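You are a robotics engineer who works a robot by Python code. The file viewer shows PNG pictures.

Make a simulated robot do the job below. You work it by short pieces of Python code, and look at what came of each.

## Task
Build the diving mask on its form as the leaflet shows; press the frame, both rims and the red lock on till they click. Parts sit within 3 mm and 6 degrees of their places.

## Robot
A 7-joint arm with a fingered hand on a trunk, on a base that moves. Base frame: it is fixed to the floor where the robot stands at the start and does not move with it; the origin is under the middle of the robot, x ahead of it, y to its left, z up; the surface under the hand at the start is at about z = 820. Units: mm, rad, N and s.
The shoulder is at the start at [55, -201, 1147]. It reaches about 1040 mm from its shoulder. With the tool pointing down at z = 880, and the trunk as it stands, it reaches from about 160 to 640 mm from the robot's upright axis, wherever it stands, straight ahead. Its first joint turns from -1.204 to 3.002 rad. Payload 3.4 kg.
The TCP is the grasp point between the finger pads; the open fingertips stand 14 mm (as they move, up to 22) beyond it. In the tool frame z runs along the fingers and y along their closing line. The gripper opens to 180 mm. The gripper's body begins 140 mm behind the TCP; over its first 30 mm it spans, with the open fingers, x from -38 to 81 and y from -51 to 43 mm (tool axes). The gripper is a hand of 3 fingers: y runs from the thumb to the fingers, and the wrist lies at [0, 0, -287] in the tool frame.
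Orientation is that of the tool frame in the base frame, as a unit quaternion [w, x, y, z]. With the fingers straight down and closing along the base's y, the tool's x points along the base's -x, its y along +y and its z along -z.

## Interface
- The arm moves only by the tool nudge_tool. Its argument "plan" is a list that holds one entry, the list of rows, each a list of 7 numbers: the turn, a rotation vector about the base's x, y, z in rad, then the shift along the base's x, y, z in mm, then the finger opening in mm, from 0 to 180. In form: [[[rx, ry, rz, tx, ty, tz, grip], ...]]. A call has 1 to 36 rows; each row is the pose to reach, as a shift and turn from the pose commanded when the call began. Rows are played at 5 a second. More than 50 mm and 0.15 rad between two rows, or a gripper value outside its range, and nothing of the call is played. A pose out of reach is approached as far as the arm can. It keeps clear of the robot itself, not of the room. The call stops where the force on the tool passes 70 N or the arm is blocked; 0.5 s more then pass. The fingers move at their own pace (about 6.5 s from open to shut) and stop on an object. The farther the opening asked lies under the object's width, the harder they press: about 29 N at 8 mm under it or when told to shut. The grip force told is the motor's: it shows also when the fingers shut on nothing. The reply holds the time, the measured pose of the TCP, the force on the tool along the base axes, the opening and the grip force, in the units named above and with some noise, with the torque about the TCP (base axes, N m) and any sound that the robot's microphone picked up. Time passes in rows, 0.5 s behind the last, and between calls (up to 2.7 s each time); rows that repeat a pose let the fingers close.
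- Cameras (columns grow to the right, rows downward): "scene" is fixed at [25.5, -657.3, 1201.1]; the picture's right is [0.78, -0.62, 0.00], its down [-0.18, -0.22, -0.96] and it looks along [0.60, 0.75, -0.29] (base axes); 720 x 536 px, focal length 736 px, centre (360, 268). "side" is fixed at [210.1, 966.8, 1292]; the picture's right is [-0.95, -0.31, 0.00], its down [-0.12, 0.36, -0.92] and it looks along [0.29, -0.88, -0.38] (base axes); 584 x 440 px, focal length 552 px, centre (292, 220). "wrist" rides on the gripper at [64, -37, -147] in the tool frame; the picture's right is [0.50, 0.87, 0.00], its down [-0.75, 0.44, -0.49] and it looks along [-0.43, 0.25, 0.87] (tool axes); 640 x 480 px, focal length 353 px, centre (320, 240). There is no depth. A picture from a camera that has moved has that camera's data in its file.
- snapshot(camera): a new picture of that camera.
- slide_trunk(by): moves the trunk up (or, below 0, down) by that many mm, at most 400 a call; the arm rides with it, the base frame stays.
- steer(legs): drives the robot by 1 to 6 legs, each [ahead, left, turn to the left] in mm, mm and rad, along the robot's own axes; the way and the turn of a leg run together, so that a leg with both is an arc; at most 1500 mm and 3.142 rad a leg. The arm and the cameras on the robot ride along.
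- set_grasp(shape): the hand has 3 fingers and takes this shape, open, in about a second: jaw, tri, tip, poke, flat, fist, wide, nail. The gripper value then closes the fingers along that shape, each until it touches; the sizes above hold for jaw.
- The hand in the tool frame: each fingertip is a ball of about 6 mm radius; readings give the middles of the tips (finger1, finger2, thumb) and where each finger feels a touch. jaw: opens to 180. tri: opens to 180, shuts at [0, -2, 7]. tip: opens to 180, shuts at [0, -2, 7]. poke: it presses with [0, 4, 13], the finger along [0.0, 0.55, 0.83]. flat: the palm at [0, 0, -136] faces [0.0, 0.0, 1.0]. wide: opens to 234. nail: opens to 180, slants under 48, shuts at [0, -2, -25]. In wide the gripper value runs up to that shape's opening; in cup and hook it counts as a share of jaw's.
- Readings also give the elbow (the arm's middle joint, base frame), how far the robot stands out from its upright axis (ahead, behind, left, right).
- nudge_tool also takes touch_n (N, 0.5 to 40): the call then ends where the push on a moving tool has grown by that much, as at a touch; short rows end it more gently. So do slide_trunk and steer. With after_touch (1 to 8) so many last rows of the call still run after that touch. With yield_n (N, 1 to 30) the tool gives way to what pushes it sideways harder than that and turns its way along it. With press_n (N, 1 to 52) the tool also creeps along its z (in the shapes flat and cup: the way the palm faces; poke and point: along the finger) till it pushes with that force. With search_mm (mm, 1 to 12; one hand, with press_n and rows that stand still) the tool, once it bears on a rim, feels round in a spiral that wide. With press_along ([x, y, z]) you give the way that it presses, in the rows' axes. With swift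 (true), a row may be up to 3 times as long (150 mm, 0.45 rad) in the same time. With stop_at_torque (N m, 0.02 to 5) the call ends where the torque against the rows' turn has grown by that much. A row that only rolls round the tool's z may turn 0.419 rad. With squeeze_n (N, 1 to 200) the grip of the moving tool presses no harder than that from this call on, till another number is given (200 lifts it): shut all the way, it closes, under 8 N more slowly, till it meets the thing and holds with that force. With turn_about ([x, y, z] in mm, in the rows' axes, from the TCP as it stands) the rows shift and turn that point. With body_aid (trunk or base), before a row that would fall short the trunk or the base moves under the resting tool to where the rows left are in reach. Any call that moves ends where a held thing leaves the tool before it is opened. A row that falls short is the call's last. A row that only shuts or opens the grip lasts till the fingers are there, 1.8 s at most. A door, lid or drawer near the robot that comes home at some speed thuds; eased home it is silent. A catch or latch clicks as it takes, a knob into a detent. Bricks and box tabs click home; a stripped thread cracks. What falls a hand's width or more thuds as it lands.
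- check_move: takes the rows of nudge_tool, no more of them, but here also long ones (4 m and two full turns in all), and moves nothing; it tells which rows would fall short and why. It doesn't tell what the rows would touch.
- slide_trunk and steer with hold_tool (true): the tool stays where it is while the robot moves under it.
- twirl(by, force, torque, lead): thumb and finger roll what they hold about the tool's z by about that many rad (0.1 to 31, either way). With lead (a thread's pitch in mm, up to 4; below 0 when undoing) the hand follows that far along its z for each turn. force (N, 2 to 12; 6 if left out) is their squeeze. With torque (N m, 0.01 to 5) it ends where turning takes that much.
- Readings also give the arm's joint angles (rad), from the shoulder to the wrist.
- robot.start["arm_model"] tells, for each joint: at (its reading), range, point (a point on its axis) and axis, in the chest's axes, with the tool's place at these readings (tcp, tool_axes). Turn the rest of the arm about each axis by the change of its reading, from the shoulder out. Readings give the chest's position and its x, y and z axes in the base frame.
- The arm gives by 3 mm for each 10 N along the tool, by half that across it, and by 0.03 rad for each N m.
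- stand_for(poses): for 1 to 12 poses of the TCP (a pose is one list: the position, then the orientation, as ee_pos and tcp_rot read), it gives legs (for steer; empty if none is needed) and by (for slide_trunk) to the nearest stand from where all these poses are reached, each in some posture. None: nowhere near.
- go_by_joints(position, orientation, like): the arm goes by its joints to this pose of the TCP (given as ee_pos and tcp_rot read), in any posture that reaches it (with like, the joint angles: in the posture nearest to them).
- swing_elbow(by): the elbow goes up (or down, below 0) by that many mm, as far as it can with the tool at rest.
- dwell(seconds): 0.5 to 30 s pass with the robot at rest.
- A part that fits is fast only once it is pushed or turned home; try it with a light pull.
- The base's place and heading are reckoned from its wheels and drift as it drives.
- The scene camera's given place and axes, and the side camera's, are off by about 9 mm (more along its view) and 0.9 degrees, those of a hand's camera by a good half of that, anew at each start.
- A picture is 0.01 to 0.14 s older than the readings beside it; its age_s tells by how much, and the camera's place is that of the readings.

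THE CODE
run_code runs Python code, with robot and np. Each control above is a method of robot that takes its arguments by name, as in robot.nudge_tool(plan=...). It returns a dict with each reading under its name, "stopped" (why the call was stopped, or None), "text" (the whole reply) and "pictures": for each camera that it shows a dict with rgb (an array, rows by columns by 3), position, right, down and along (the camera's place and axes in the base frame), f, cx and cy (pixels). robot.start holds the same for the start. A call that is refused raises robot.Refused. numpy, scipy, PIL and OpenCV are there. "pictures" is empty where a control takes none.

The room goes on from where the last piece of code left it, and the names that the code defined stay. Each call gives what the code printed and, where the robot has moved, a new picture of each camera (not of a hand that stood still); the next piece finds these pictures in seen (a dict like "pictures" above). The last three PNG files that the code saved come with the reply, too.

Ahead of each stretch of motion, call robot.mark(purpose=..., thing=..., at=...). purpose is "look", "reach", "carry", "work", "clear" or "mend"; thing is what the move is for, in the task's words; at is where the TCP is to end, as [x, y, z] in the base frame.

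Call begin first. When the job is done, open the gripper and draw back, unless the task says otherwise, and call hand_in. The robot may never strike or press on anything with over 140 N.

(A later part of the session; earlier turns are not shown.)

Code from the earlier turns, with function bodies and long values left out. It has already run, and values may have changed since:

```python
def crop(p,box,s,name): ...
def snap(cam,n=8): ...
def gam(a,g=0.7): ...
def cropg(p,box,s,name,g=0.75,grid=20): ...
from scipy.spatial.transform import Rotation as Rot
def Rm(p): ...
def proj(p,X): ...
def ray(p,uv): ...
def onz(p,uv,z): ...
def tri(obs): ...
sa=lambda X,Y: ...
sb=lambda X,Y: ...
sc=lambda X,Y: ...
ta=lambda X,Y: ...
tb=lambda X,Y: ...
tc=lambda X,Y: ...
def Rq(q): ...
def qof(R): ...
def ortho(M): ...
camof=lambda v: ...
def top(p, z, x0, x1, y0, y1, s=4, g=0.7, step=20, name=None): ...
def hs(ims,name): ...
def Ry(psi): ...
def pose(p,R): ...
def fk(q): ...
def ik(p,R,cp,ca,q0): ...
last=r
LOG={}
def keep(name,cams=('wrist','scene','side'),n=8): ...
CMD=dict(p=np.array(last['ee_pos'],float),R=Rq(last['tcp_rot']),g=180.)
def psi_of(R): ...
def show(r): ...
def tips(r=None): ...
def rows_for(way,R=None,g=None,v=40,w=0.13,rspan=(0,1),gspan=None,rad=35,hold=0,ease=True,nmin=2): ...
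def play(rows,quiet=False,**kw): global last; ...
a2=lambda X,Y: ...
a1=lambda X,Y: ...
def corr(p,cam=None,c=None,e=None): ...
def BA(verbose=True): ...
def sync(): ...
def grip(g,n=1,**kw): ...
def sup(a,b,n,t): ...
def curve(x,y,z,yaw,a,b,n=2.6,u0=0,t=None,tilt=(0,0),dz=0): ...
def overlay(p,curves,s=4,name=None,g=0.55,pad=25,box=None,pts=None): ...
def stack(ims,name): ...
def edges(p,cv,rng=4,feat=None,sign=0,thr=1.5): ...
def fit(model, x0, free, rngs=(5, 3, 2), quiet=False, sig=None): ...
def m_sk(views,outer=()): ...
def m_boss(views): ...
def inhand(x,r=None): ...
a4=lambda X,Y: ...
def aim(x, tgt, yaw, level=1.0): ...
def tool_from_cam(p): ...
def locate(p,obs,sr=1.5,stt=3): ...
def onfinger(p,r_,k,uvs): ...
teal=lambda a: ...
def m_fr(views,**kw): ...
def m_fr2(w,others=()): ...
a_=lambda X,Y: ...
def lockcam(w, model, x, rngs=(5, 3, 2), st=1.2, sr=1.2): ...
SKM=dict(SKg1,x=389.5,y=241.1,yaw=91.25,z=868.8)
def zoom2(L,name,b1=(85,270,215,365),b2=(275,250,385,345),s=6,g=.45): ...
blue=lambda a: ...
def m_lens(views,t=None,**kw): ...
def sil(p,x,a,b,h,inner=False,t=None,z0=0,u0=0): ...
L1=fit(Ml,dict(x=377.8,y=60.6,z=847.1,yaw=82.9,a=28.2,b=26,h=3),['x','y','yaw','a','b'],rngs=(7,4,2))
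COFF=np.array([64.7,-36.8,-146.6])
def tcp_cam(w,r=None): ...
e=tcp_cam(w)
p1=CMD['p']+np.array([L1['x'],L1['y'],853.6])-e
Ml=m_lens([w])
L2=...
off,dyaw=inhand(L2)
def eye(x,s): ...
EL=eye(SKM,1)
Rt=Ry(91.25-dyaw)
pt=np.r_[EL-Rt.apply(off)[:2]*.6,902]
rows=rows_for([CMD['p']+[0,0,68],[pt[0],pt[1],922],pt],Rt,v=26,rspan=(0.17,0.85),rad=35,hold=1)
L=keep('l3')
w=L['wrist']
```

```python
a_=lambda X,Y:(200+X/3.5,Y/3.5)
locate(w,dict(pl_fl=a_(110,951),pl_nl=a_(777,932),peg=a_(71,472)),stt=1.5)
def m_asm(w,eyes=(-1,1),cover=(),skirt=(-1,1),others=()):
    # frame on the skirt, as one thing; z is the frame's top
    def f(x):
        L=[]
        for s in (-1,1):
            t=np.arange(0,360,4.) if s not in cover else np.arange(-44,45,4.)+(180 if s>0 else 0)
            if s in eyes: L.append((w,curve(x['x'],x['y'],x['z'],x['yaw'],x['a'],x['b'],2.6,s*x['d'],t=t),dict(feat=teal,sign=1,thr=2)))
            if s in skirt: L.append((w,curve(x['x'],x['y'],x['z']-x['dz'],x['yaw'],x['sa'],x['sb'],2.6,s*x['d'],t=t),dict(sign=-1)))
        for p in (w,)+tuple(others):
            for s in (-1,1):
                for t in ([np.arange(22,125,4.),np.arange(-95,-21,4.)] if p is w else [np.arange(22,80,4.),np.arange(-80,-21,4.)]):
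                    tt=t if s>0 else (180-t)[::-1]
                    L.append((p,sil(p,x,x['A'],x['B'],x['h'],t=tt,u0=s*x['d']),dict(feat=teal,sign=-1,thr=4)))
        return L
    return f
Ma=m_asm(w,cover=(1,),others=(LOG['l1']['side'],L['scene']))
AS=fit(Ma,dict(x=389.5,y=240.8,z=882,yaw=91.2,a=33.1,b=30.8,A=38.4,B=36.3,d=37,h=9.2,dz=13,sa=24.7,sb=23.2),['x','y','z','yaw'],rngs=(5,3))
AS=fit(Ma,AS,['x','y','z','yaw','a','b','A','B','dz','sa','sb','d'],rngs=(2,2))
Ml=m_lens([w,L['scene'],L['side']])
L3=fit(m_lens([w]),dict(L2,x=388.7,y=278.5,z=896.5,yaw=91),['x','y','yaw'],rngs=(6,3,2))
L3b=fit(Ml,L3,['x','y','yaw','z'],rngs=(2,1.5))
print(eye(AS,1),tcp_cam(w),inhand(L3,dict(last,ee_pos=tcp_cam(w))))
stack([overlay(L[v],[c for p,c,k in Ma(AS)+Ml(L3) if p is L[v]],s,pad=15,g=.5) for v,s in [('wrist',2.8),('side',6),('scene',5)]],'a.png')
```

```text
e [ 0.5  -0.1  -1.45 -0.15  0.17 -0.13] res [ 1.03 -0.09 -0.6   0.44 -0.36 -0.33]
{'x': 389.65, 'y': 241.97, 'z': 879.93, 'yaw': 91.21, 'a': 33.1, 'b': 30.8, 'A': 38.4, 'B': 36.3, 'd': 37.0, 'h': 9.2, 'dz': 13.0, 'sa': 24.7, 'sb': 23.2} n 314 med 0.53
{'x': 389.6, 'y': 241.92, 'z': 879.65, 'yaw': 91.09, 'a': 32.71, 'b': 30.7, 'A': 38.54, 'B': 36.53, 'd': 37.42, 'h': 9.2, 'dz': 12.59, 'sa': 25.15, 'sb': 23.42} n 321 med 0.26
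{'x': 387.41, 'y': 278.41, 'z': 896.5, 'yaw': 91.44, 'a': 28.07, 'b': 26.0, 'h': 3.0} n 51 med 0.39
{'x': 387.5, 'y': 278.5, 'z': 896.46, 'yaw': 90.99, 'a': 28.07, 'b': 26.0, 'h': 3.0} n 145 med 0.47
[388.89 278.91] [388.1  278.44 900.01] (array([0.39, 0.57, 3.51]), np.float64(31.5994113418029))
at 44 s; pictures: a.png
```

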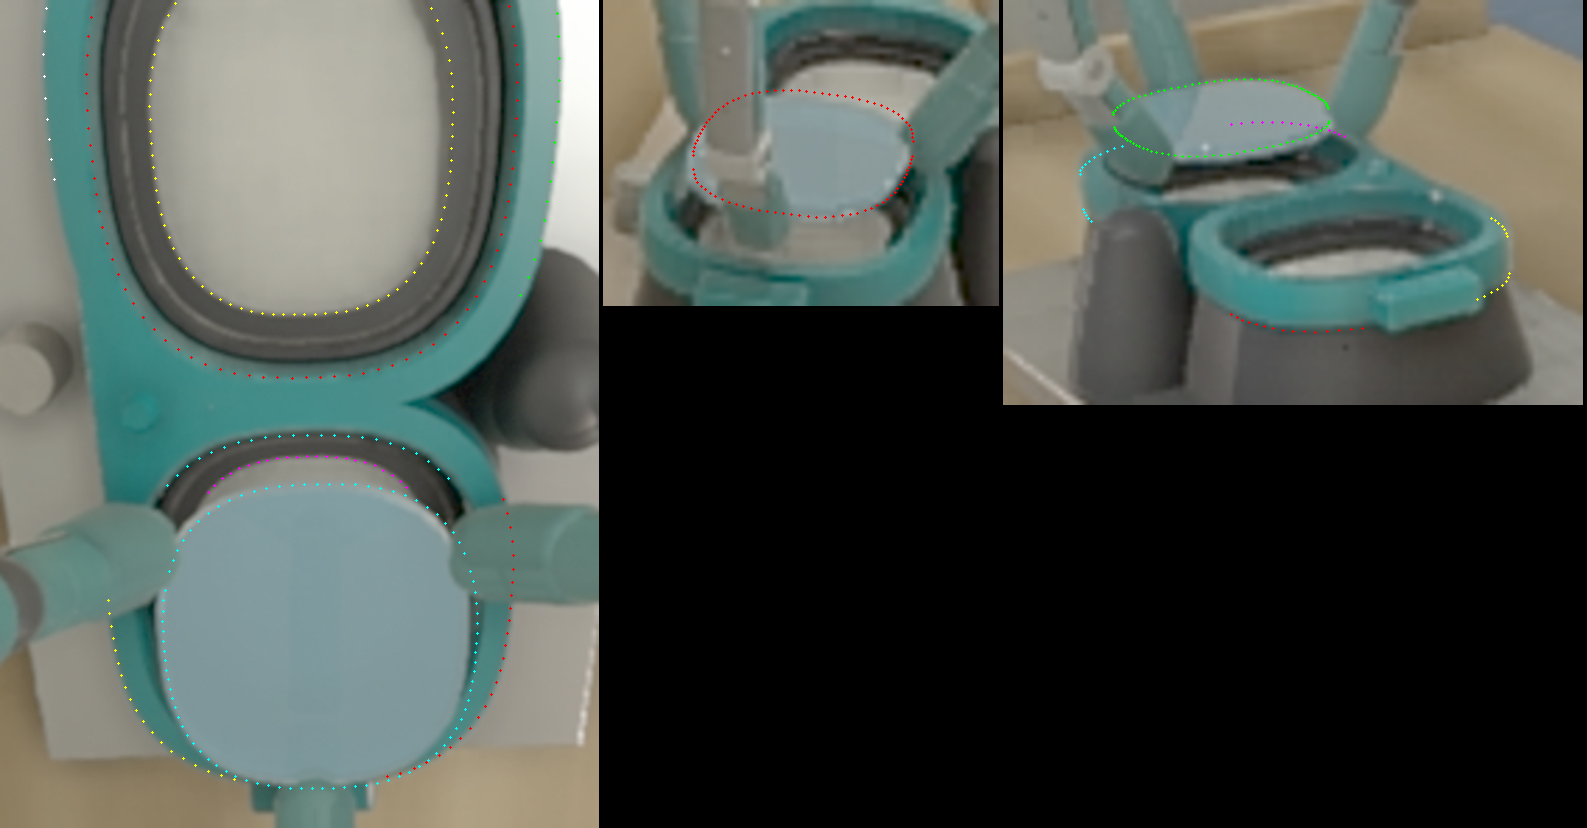

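```python
def carry_over(x,w0,w1):
    # a held thing keeps its place in the wrist camera
    q0,q1=corr(w0),corr(w1); D=Rm(q1).T@Rm(q0)
    c=q1['position']+D@(np.array([x['x'],x['y'],x['z']])-q0['position'])
    Rr=Rot.from_matrix(D)*Rot.from_rotvec(np.radians([x.get('tx',0),x.get('ty',0),0]))*Rot.from_euler('z',x['yaw'],degrees=True); M_=Rr.as_matrix()
    return dict(x,x=c[0],y=c[1],z=c[2],yaw=np.degrees(np.arctan2(M_[1,0],M_[0,0])),tx=np.degrees(-M_[1,2]),ty=np.degrees(M_[0,2]))
def pr(x): print({k:round(float(v),2) for k,v in x.items() if k in ('x','y','z','yaw','tx','ty')})
w['e']=np.zeros(6)
Ma=m_asm(w,cover=(1,))
AS=fit(Ma,dict(AS,z=881.1,x=389.1),['x','y','yaw','a','b','A','B','dz','sa','sb'],rngs=(4,3,2)) 
AS=fit(Ma,dict(AS,d=37,a=33),['x','y','yaw','a','b','A','B','dz','sa','sb','d'],rngs=(3,2))
L3=carry_over(L2,LOG['l2']['wrist'],w); pr(L3); print(eye(AS,1))
overlay(w,[c for p,c,k in Ma(AS)+m_lens([w])(L3)],3.3,pad=15,g=.5,name='a.png');
```

```text
{'x': 389.12, 'y': 242.0, 'z': 881.1, 'yaw': 91.1, 'a': 32.66, 'b': 30.7, 'A': 38.63, 'B': 36.55, 'd': 37.42, 'h': 9.2, 'dz': 12.43, 'sa': 25.16, 'sb': 23.39} n 221 med 0.24
{'x': 389.13, 'y': 242.02, 'z': 881.1, 'yaw': 91.1, 'a': 32.71, 'b': 30.69, 'A': 38.59, 'B': 36.54, 'd': 37.44, 'h': 9.2, 'dz': 12.49, 'sa': 25.19, 'sb': 23.39} n 221 med 0.24
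{'x': 388.1, 'y': 278.97, 'z': 896.21, 'yaw': 91.57, 'tx': 0.13, 'ty': -0.32}
[388.41 279.01]
at 44 s; pictures: a.png
```

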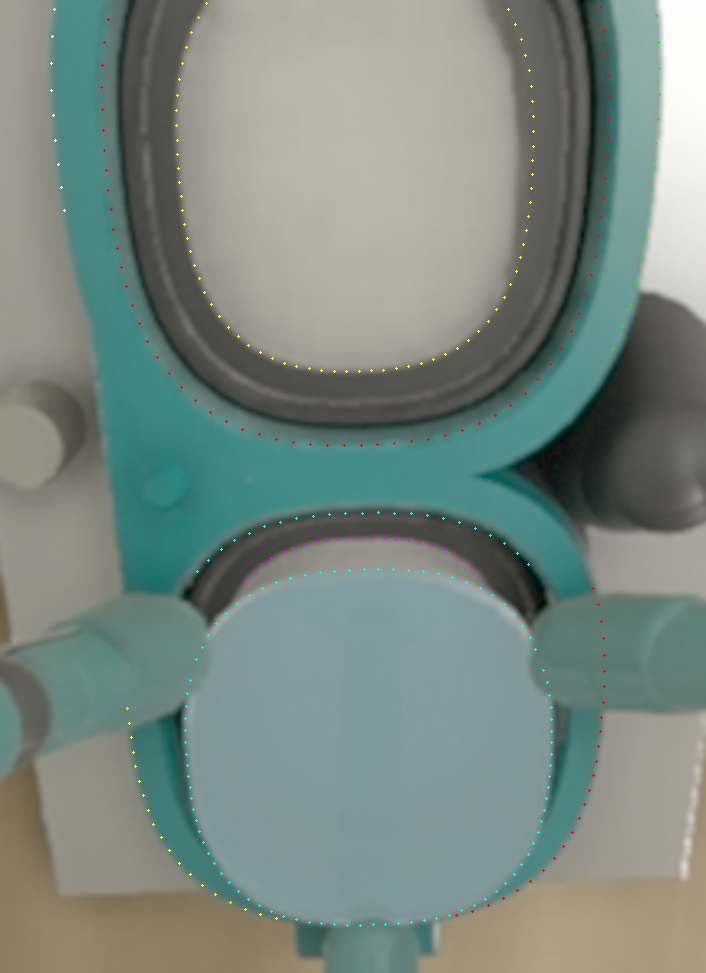

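```python
def eye(x,s): a=np.radians(x['yaw']); return np.array([x['x']+s*x['d']*np.cos(a),x['y']+s*x['d']*np.sin(a)])
play([[0,0,-0.003,0.2,0.1,-3.5,42],[0,0,-0.006,0.3,0.2,-6.6,42]],quiet=True); print(last['ee_pos'],last['wrist_force'],last.get('touch'))
L=keep('l4'); w=L['wrist']; Ma=m_asm(w,cover=(1,))
A4=fit(Ma,AS,['x','y','yaw'],rngs=(6,3)); A4=fit(Ma,A4,['x','y','yaw','z'],rngs=(3,2)); L4=carry_over(L2,LOG['l2']['wrist'],w); pr(L4); print(eye(A4,1))
stack([overlay(w,[c for p,c,k in Ma(A4)+m_lens([w])(L4)],2.2,pad=15,g=.5)]+[overlay(L[c],[sil(L[c],L4,28,26,3)],6,pad=22) for c in ('scene','side')],'a.png')
```

```text
[387.8, 278.4, 896.6] [-0.4, -0.6, 3.7] [[23.7, 14.5, 7.5], [-26.2, 14.3, 9.1], [0.6, -31.1, 8.4]]
{'x': 388.56, 'y': 242.69, 'z': 881.1, 'yaw': 90.97, 'a': 32.71, 'b': 30.69, 'A': 38.59, 'B': 36.54, 'd': 37.44, 'h': 9.2, 'dz': 12.49, 'sa': 25.19, 'sb': 23.39} n 213 med 0.26
{'x': 388.55, 'y': 242.51, 'z': 881.73, 'yaw': 90.93, 'a': 32.71, 'b': 30.69, 'A': 38.59, 'B': 36.54, 'd': 37.44, 'h': 9.2, 'dz': 12.49, 'sa': 25.19, 'sb': 23.39} n 212 med 0.23
{'x': 388.28, 'y': 279.2, 'z': 892.18, 'yaw': 91.44, 'tx': 0.26, 'ty': -0.4}
[387.94 279.94]
at 45 s; pictures: scene, wrist, side, a.png
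```

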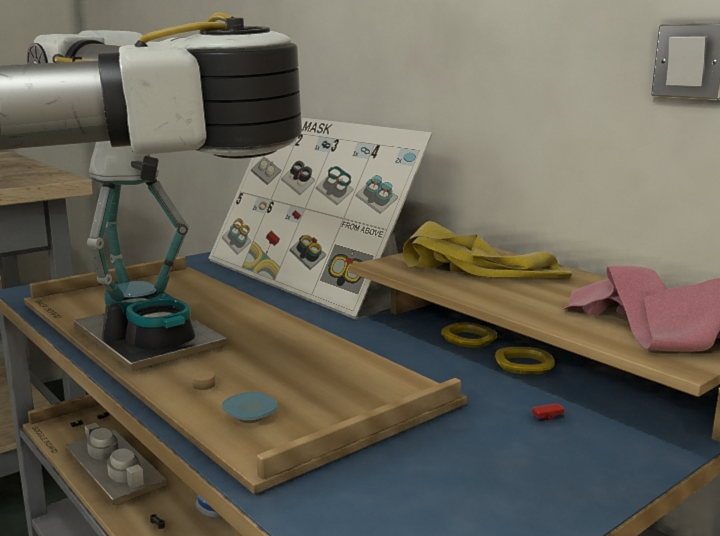

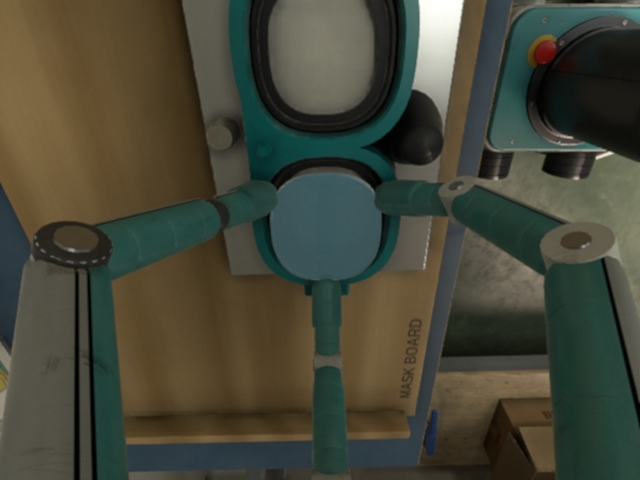

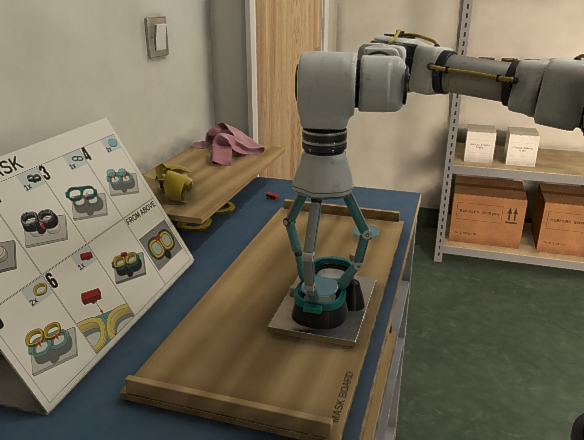

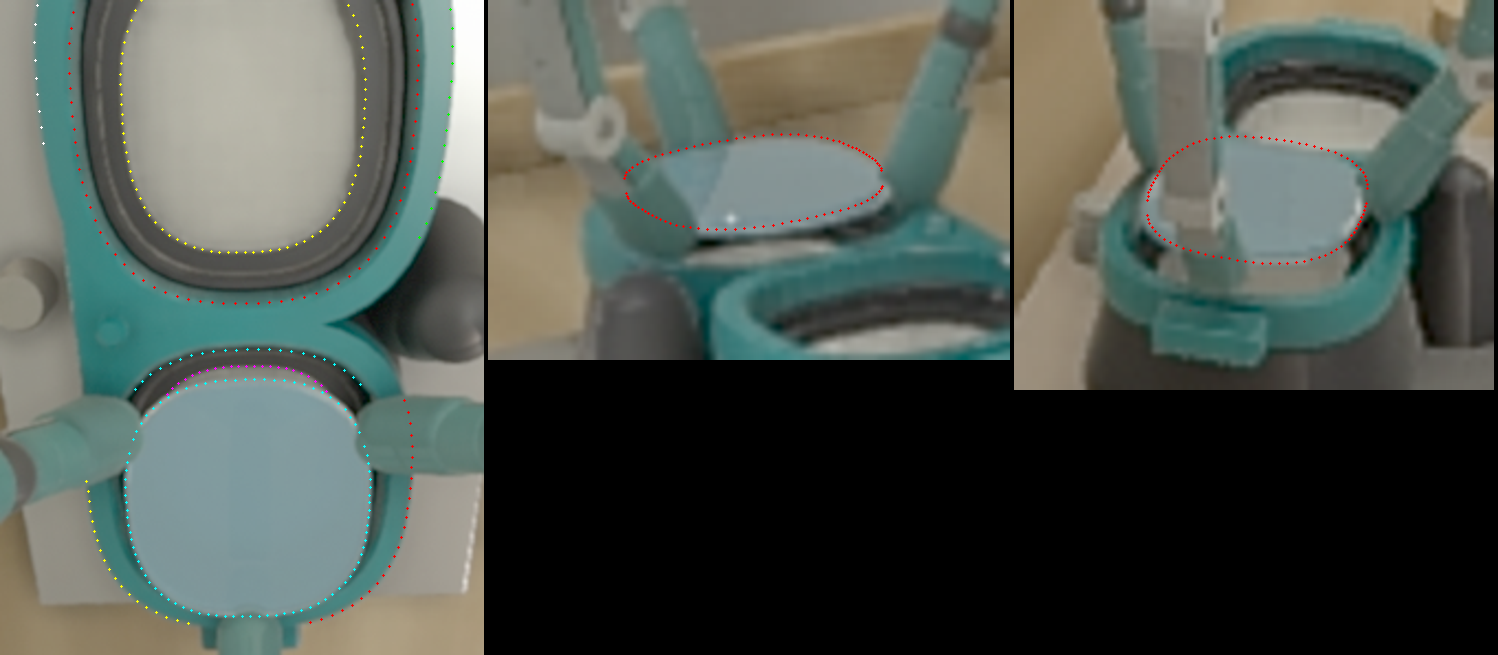

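```python
robot.mark(purpose='clear',thing='first lens',at=[387.6,278.8,897])
play([[0,0,0,-0.2,0.4,1.3,42]]*2+[[0,0,0,-0.2,0.4,1.3,68]]); L=keep('l5'); w=L['wrist']
cropg(w,(230,120,430,310),5,'a.png',g=.5); zoom2(L,'b.png')
```

```text
clock: 46.8
ee_pos: [387.3, 278.8, 896.9]
tcp_rot: [-0.001, -0.496, 0.868, 0.0]
wrist_force: [-1.2, 0.2, 3.7]
mean force: [0.37, 0.26, 2.98]
wrist_torque: [-0.05, -0.11, 0.03]
finger_gap: 68.6
gripper_force: 0.0
fingertips: [[35.7, 20.7, 6.9], [-35.4, 20.9, 8.3], [-0.2, -40.1, 6.5]]
touch: [-, -, [2.6, -42.7, 14.1]]
joint angles: [1.752, 0.489, -1.513, 2.229, 1.667, -1.609, -0.864]
elbow: [347.4, -85.2, 1172.1]
joints allow a turn about the tool's z of: [3.84, -2.094]
chest position: [-22.5, 265.8, 1147.1]
psi 59.49 z axis [   -2.    -1. -1000.] cmd [387.56 278.11 896.7 ] stopped: None
at 47 s; pictures: scene, wrist, side, a.png, b.png
```

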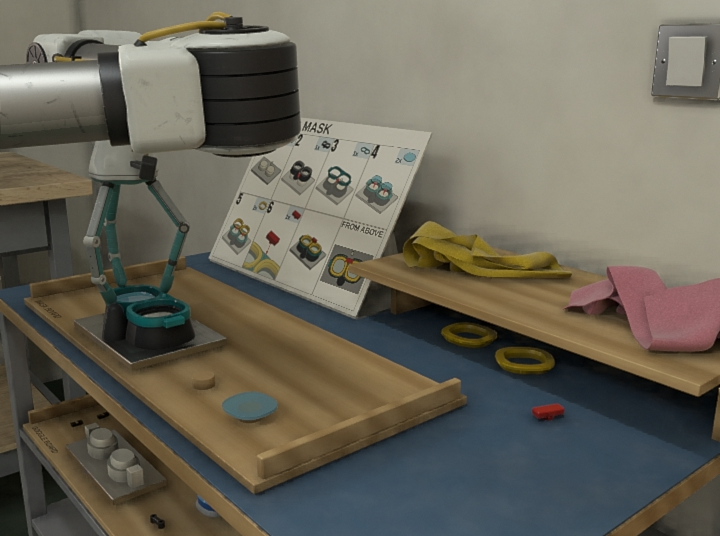

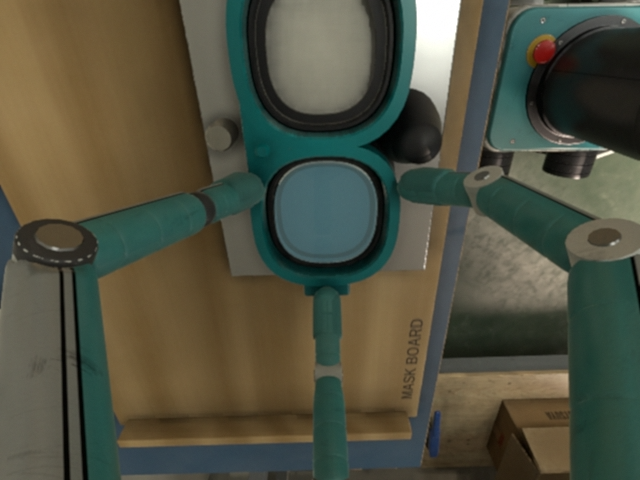

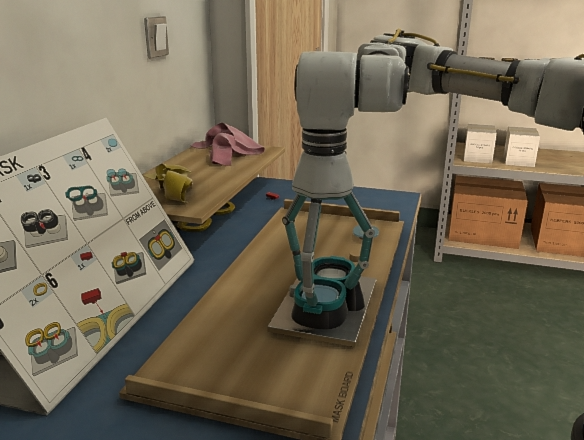

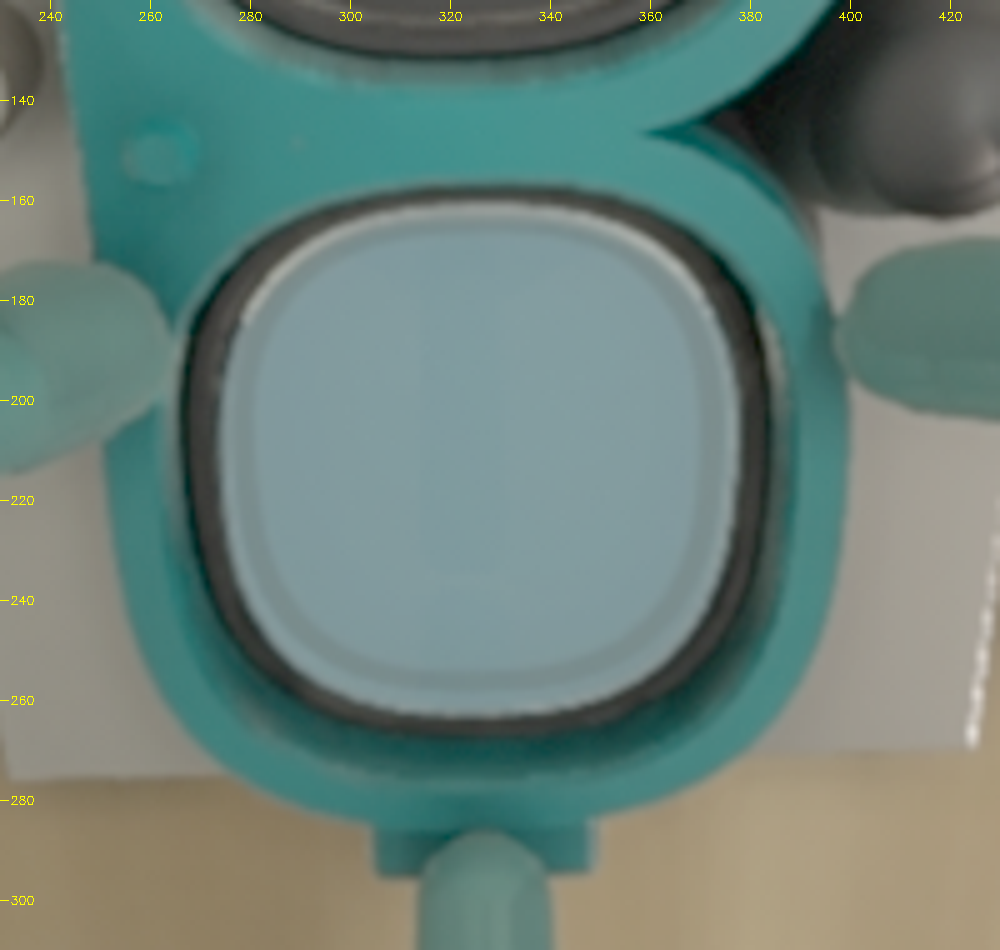

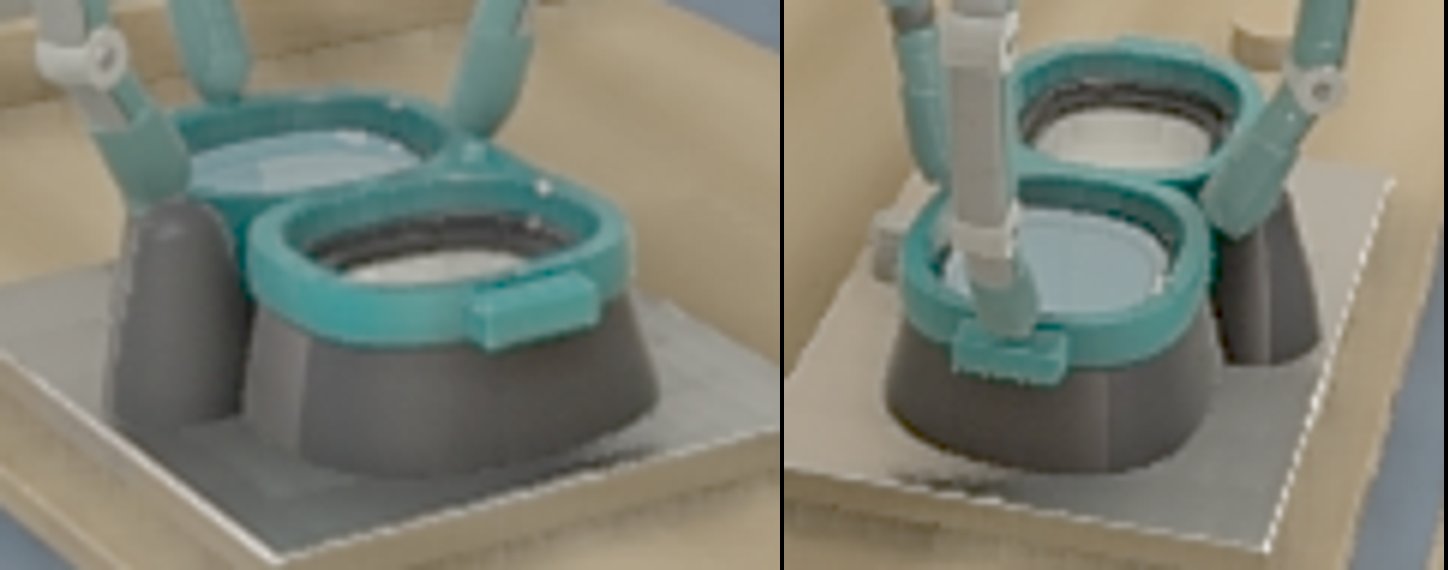

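```python
A5=fit(m_asm(w,skirt=(-1,)),A4,['x','y','yaw','z'],rngs=(5,3,2)); print(eye(A5,1))
L5=fit(m_lens([w],sign=-1),dict(L4,x=eye(A5,1)[0],y=eye(A5,1)[1],z=875,h=0.5,tx=0,ty=0),['x','y','yaw','z'],rngs=(5,3,2))
L5=fit(m_lens([w],sign=-1),L5,['x','y','yaw','z','tx','ty'],rngs=(2,2))
robot.mark(purpose='reach',thing='second lens',at=[379.6,-40,854])
rows=rows_for([CMD['p']+[0,0,28],[379.4,-40.2,922],[379.4,-40.2,869]],Ry(66),68,v=32,rspan=(0.12,0.85),rad=30,hold=1)
play(rows); L=keep('m1'); w=L['wrist']
Ml=m_lens([w])
M1=fit(Ml,dict(x=379.6,y=-40,z=847.2,yaw=96,a=28,b=26,h=3),['x','y','yaw','a','b'],rngs=(7,4,2)); print(tcp_cam(w))
overlay(w,[c for p,c,k in Ml(M1)],3,name='a.png',pad=50);
```

```text
{'x': 389.02, 'y': 242.32, 'z': 881.41, 'yaw': 91.03, 'a': 32.71, 'b': 30.69, 'A': 38.59, 'B': 36.54, 'd': 37.44, 'h': 9.2, 'dz': 12.49, 'sa': 25.19, 'sb': 23.39} n 261 med 0.27
[388.35 279.76]
{'x': 388.07, 'y': 277.28, 'z': 878.62, 'yaw': 89.53, 'a': 28.07, 'b': 26.0, 'h': 0.5, 'tx': 0.0, 'ty': 0.0} n 90 med 0.23
{'x': 388.07, 'y': 277.55, 'z': 877.83, 'yaw': 89.68, 'a': 28.07, 'b': 26.0, 'h': 0.5, 'tx': 1.31, 'ty': 0.12} n 90 med 0.03
clock: 50.1
ee_pos: [379.2, -40.1, 868.3]
tcp_rot: [0.0, -0.546, 0.838, 0.001]
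wrist_force: [-0.4, 1.5, 0.3]
wrist_torque: [0.01, -0.01, 0.02]
finger_gap: 68.0
gripper_force: 0.1
fingertips: [[35.7, 20.7, 6.9], [-35.0, 21.0, 7.5], [-0.4, -40.1, 7.6]]
joint angles: [1.627, 1.323, -1.473, 2.388, 1.587, -1.611, -1.662]
elbow: [119.8, -296.5, 1146.4]
joints allow a turn about the tool's z of: [4.538, -1.222]
chest position: [-23.7, 262.1, 1150.6]
psi 66.17 z axis [   -1.     2. -1000.] cmd [379.4 -40.2 869. ] stopped: None
{'x': 378.78, 'y': -39.3, 'z': 847.2, 'yaw': 97.01, 'a': 27.54, 'b': 25.92, 'h': 3.0} n 90 med 0.2
[379.61 -39.9  867.33]
at 50 s; pictures: scene, wrist, side, a.png
```

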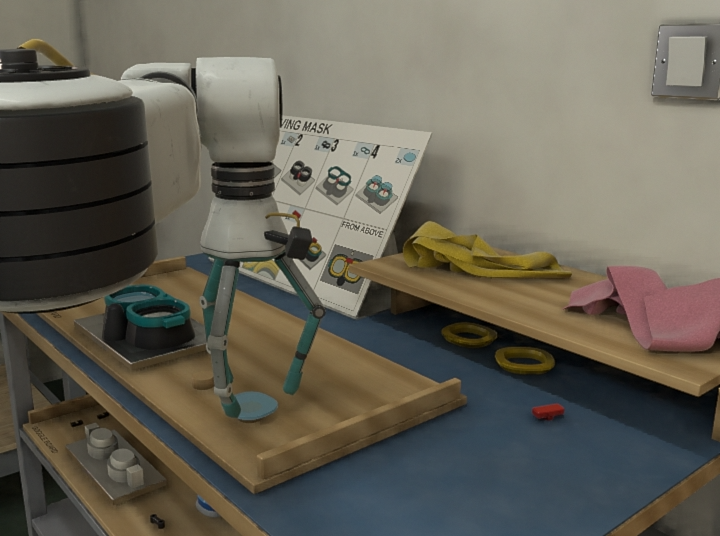

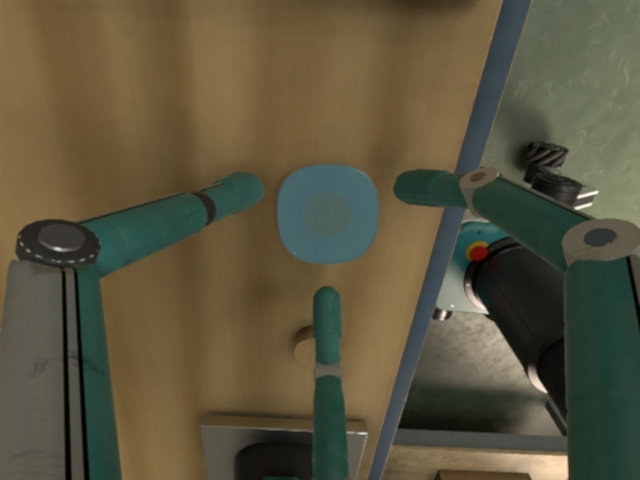

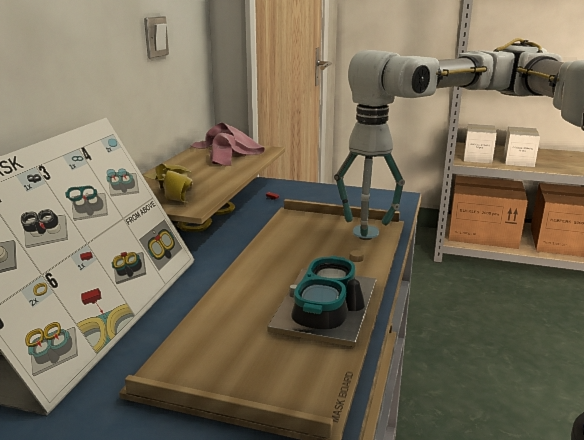

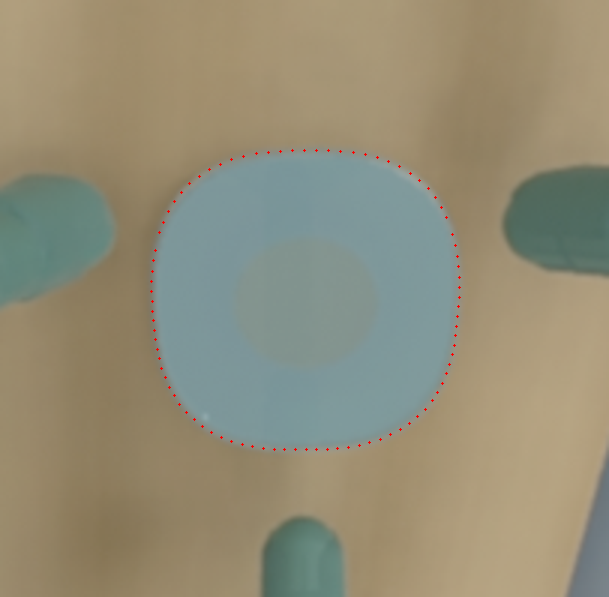

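```python
Lm=LOG['m1']
ims=[]
for c,s in (('side',11),('scene',11)):
    ims.append(overlay(Lm[c],[curve(388.6,278.5,z,91,28,26,t=np.arange(0,360,10.)) for z in (874.5,878)]+[curve(388.6,278.5,882,91,33,30.7,t=np.arange(0,360,10.)),curve(388.6,278.5,882,91,38.5,36.4,t=np.arange(0,360,10.))],s,pad=5,g=.6))
stack(ims,'b.png')
e=(tcp_cam(w)+last['ee_pos'])/2
p1=CMD['p']+np.array([M1['x'],M1['y'],853.8])-e
play(rows_for([p1],Ry(66.8),68,v=7),quiet=True); print(last['ee_pos'],last['wrist_force'],last.get('touch'))
grip(42,3,squeeze_n=4); L=keep('m2'); w=L['wrist']
M2=fit(m_lens([w]),dict(M1,a=28,z=848),['x','y','yaw'],rngs=(6,4,2))
M2=fit(m_lens([w,L['scene'],L['side']]),M2,['x','y','yaw','z','a','b'],rngs=(3,2))
stack([overlay(w,[c for p,c,k in m_lens([w])(M2)],3,pad=40)]+[overlay(L[c],[sil(L[c],M2,M2['a'],M2['b'],3)],6,pad=20) for c in ('scene','side')],'a.png')
```

```text
[379.5, -38.7, 854.9] [-0.1, -0.5, -0.1] None
clock: 52.4
ee_pos: [379.5, -38.7, 854.8]
tcp_rot: [0.001, -0.55, 0.835, 0.001]
wrist_force: [-0.3, 0.4, -0.5]
mean force: [-0.33, -0.05, -0.12]
wrist_torque: [-0.02, 0.0, 0.03]
finger_gap: 53.2
gripper_force: 3.4
fingertips: [[28.4, 16.8, 7.2], [-27.8, 15.3, 6.6], [0.4, -31.3, 6.9]]
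touch: [[24.2, 13.6, 7.1], [-23.8, 13.4, 7.4], [0.1, -26.7, 6.7]]
joint angles: [1.599, 1.323, -1.489, 2.393, 1.55, -1.587, -1.667]
elbow: [117.9, -298.3, 1143.3]
joints allow a turn about the tool's z of: [4.538, -1.222]
chest position: [-23.6, 262.2, 1150.6]
psi 66.74 z axis [    1.     3. -1000.] cmd [378.77 -39.5  854.98] stopped: None
{'x': 378.06, 'y': -38.26, 'z': 848.0, 'yaw': 97.74, 'a': 28.0, 'b': 25.92, 'h': 3.0} n 81 med 0.21
{'x': 378.09, 'y': -38.53, 'z': 848.31, 'yaw': 97.62, 'a': 27.81, 'b': 26.06, 'h': 3.0} n 218 med 0.36
at 52 s; pictures: scene, wrist, side, b.png, a.png
```

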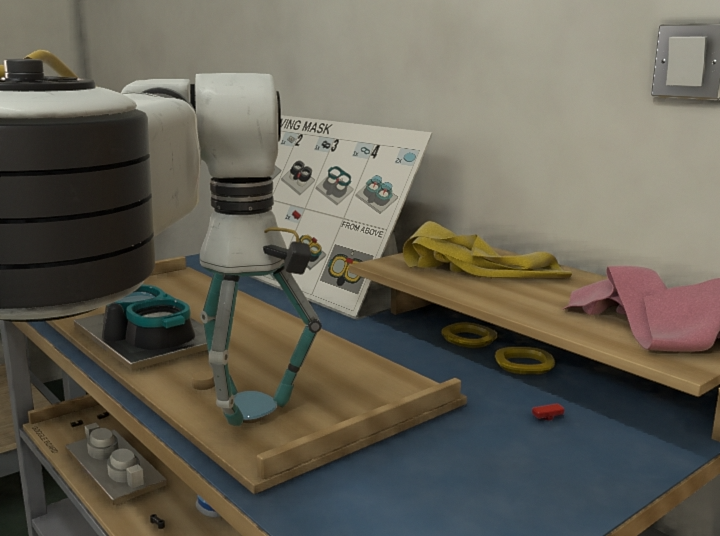

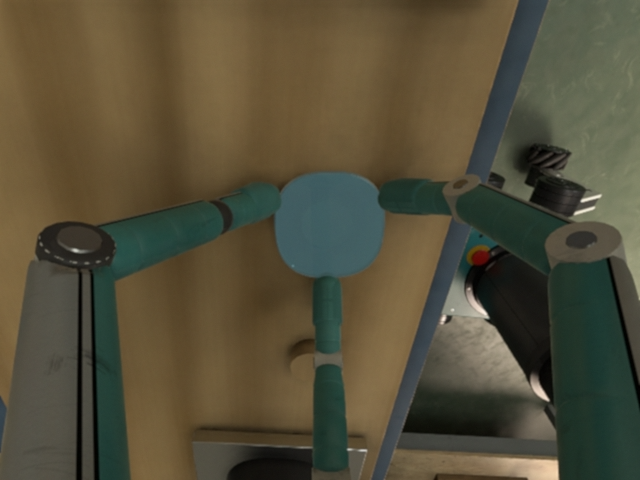

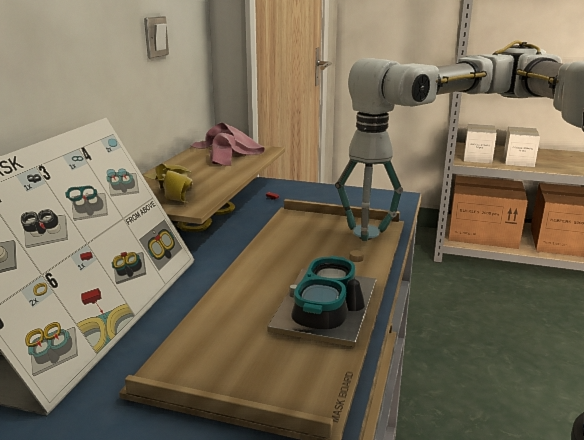

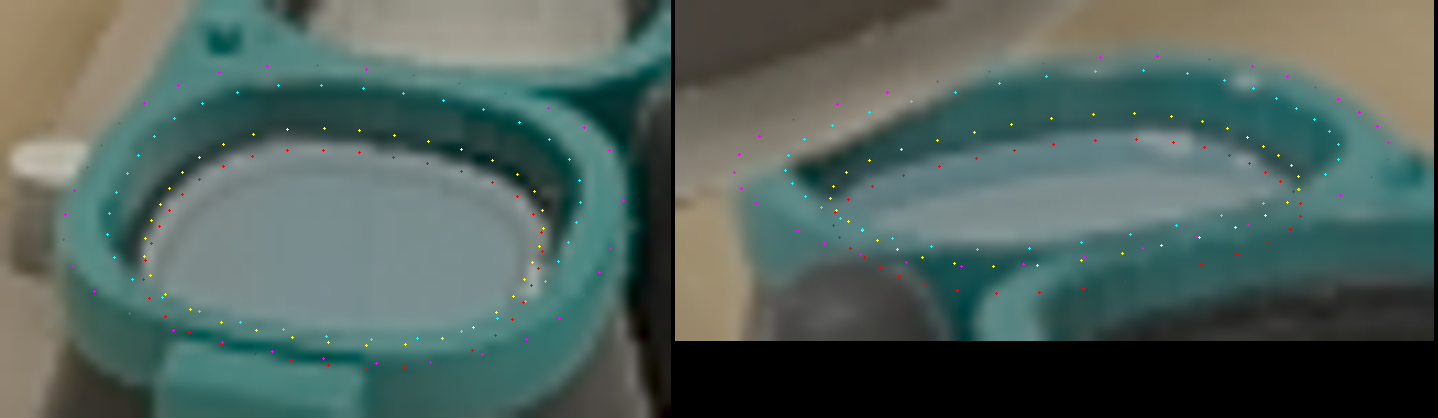

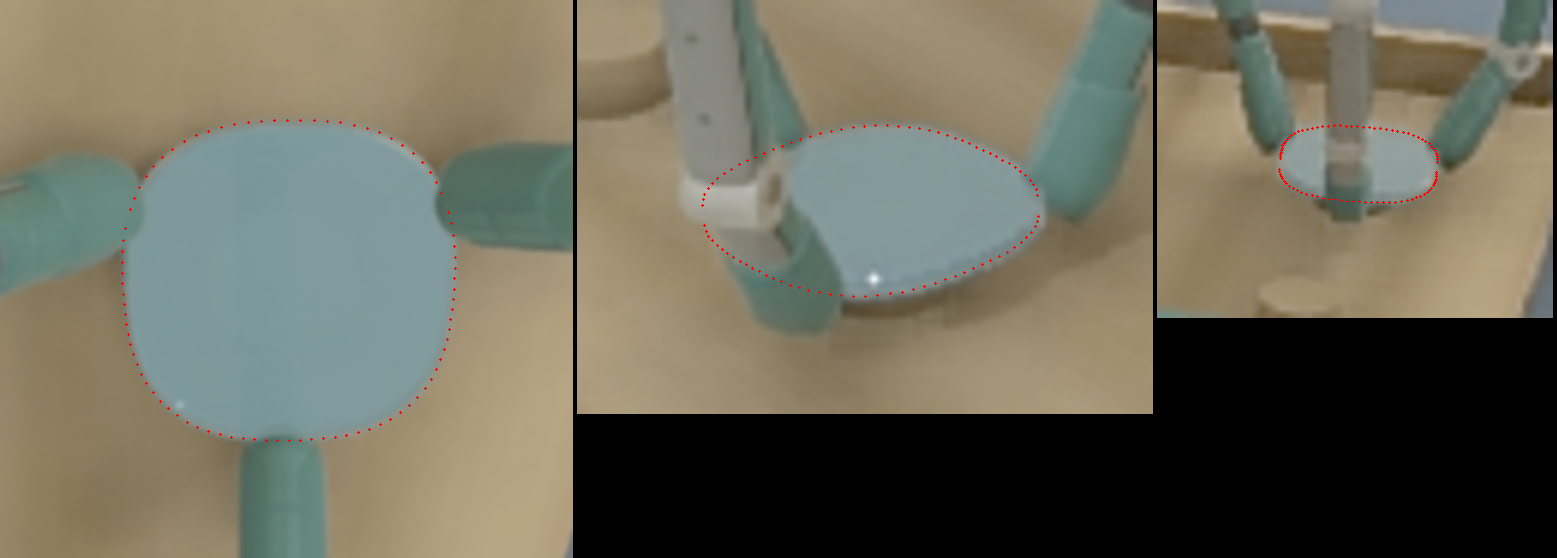

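```python
off,dyaw=inhand(M2,dict(last,ee_pos=tcp_cam(w))); print(off,dyaw)
ER=np.array([389.9,204.4]); Rt=Ry(91.1-dyaw); pt=np.r_[ER-Rt.apply(off)[:2],903]; print(pt)
robot.mark(purpose='carry',thing='second lens',at=[float(pt[0]),float(pt[1]),897.])
rows=rows_for([CMD['p']+[0,0,68],[pt[0],pt[1],922],pt],Rt,v=28,rspan=(0.17,0.85),rad=35,hold=1)
play(rows); L=keep('m3'); w=L['wrist']
def m_asm2(w,T):
    def f(x):
        L=[]
        for s,ts in T.get('in',{}).items():
            for t in ts: L.append((w,curve(x['x'],x['y'],x['z'],x['yaw'],x['a'],x['b'],2.6,s*x['d'],t=np.arange(*t,4.)),dict(feat=teal,sign=1,thr=2)))
        for s,ts in T.get('out',{}).items():
            for t in ts: L.append((w,sil(w,x,x['A'],x['B'],x['h'],t=np.arange(*t,4.),u0=s*x['d']),dict(feat=teal,sign=-1,thr=4)))
        return L
    return f
TR={'in':{-1:[(130,231)]},'out':{1:[(20,120),(-100,-19)],-1:[(60,95),(125,161),(200,236),(265,300)]}}
Ma=m_asm2(w,TR)
A6=fit(Ma,dict(A5,z=882.3,h=10),['x','y','yaw'],rngs=(6,3)); A6=fit(Ma,A6,['x','y','yaw','z'],rngs=(3,2)); M3=carry_over(M2,LOG['m2']['wrist'],w); pr(M3); print(eye(A6,-1))
overlay(w,[c for p,c,k in Ma(A6)+m_lens([w])(M3)],4,pad=25,g=.5,name='a.png');
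```

```text
[0.61 1.09 6.19] 30.873672198876363
[391.14 204.39 903.  ]
clock: 55.7
ee_pos: [390.4, 203.5, 904.3]
tcp_rot: [0.0, -0.503, 0.864, 0.002]
wrist_force: [0.2, 0.2, -0.5]
wrist_torque: [-0.01, 0.03, 0.01]
finger_gap: 53.0
gripper_force: 4.0
fingertips: [[28.4, 16.8, 7.2], [-27.1, 16.4, 6.1], [0.4, -31.3, 6.9]]
touch: [[24.4, 13.9, 7.0], [-23.3, 13.4, 7.1], [-0.1, -27.0, 7.8]]
joint angles: [1.752, 0.693, -1.489, 2.316, 1.689, -1.627, -0.995]
elbow: [311.0, -153.3, 1169.2]
joints allow a turn about the tool's z of: [4.014, -1.92]
chest position: [-21.7, 265.2, 1148.3]
psi 60.41 z axis [   -2.     3. -1000.] cmd [391.14 204.39 903.  ] stopped: None
{'x': 389.21, 'y': 241.39, 'z': 882.3, 'yaw': 90.11, 'a': 32.71, 'b': 30.69, 'A': 38.59, 'B': 36.54, 'd': 37.44, 'h': 10.0, 'dz': 12.49, 'sa': 25.19, 'sb': 23.39} n 95 med 1.18
{'x': 389.34, 'y': 242.24, 'z': 879.81, 'yaw': 90.98, 'a': 32.71, 'b': 30.69, 'A': 38.59, 'B': 36.54, 'd': 37.44, 'h': 10.0, 'dz': 12.49, 'sa': 25.19, 'sb': 23.39} n 92 med 0.21
{'x': 390.39, 'y': 202.8, 'z': 897.39, 'yaw': 91.25, 'tx': 0.06, 'ty': 0.14}
[389.98 204.8 ]
at 56 s; pictures: scene, wrist, side, a.png
```

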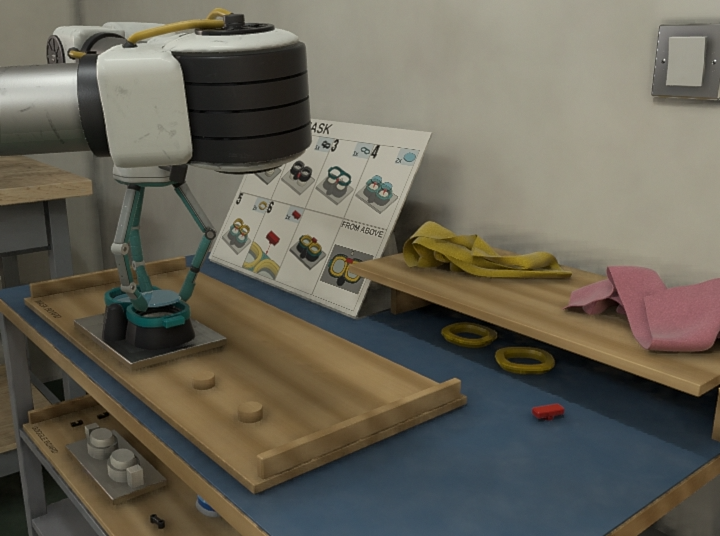

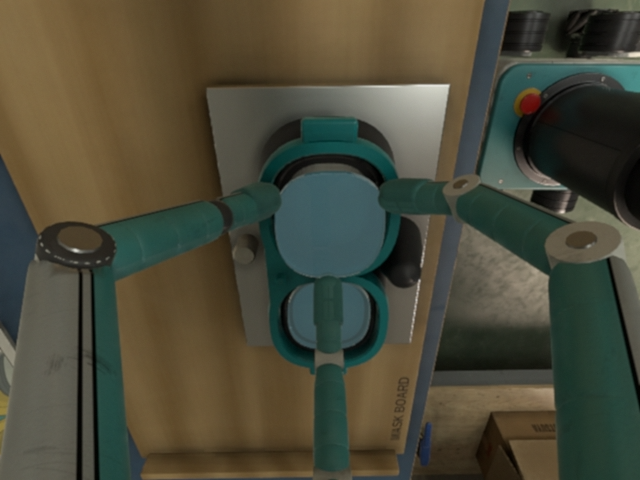

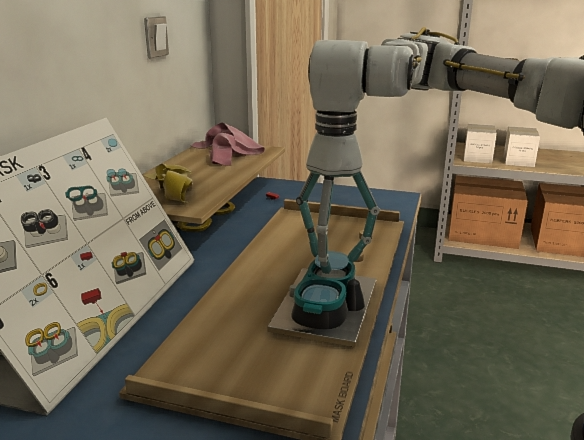

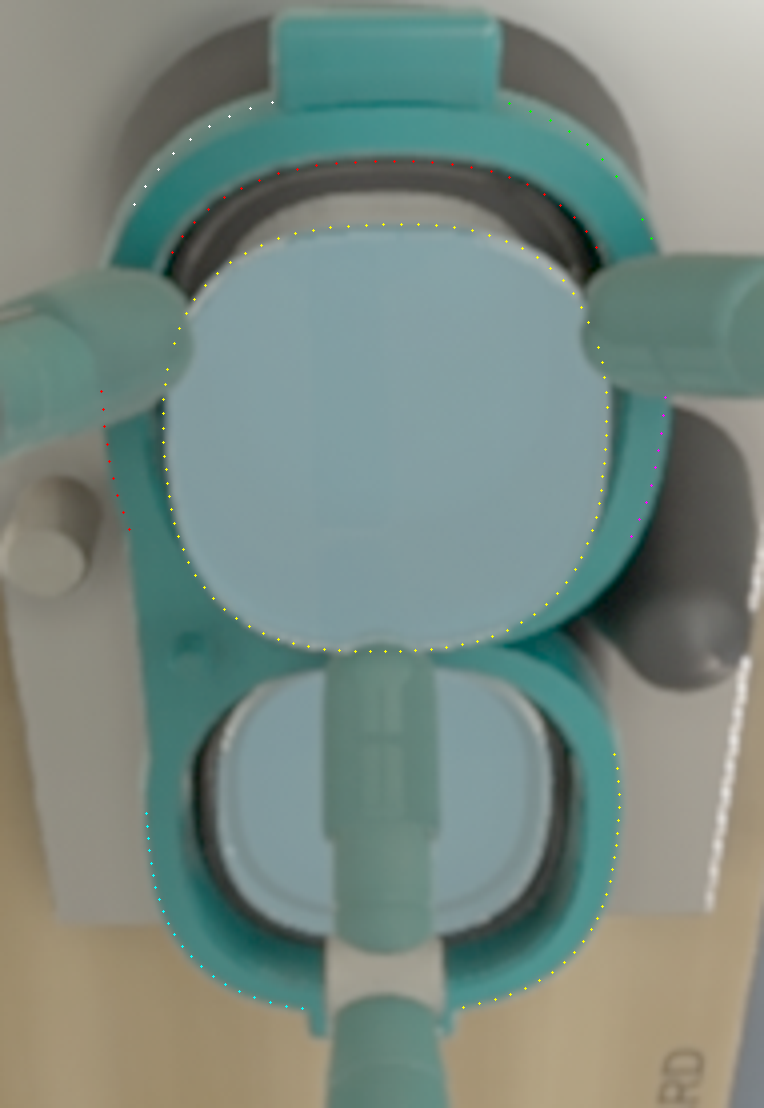

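```python
play([[0,0,0,-0.3,1.0,-3,42],[0,0,0,-0.4,1.5,-6,42]],quiet=True); print(last['ee_pos'],last['wrist_force'],last.get('touch'))
L=keep('m4'); w=L['wrist']; Ma=m_asm2(w,TR); print(tcp_cam(w))
A7=fit(Ma,dict(A6,z=881),['x','y','yaw'],rngs=(6,3)); A7=fit(Ma,A7,['x','y','yaw','z'],rngs=(3,2)); A7b=fit(Ma,dict(A7,z=882.5,y=A7['y']-1),['x','y','yaw','d','A','B','a','b'],rngs=(4,3,2)); M4=carry_over(M2,LOG['m2']['wrist'],w); pr(M4); print(eye(A7,-1),eye(A7b,-1))
stack([overlay(w,[c for p,c,k in Ma(A7b)+m_lens([w])(M4)],2.5,pad=15,g=.5)]+[overlay(L[c],[sil(L[c],M4,27.8,26,3),sil(L[c],A7b,38.5,36.4,10,u0=-37)],7,pad=8) for c in ('scene','side')],'a.png')
```

```text
[391.1, 205.3, 897.6] [0.1, -0.1, -0.2] [[24.7, 14.8, 5.9], [-23.7, 14.2, 7.4], [-0.4, -27.0, 6.9]]
[390.85 204.84 897.06]
{'x': 388.92, 'y': 241.53, 'z': 881.0, 'yaw': 91.43, 'a': 32.71, 'b': 30.69, 'A': 38.59, 'B': 36.54, 'd': 37.44, 'h': 10.0, 'dz': 12.49, 'sa': 25.19, 'sb': 23.39} n 95 med 0.34
{'x': 388.9, 'y': 241.5, 'z': 880.94, 'yaw': 91.37, 'a': 32.71, 'b': 30.69, 'A': 38.59, 'B': 36.54, 'd': 37.44, 'h': 10.0, 'dz': 12.49, 'sa': 25.19, 'sb': 23.39} n 84 med 0.25
{'x': 388.87, 'y': 240.18, 'z': 882.5, 'yaw': 91.29, 'a': 32.47, 'b': 30.57, 'A': 39.05, 'B': 35.98, 'd': 36.78, 'h': 10.0, 'dz': 12.49, 'sa': 25.19, 'sb': 23.39} n 93 med 0.17
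{'x': 389.8, 'y': 204.79, 'z': 890.83, 'yaw': 91.29, 'tx': 0.02, 'ty': 0.09}
[389.79 204.07] [389.7 203.4]
at 56 s; pictures: scene, wrist, side, a.png
```

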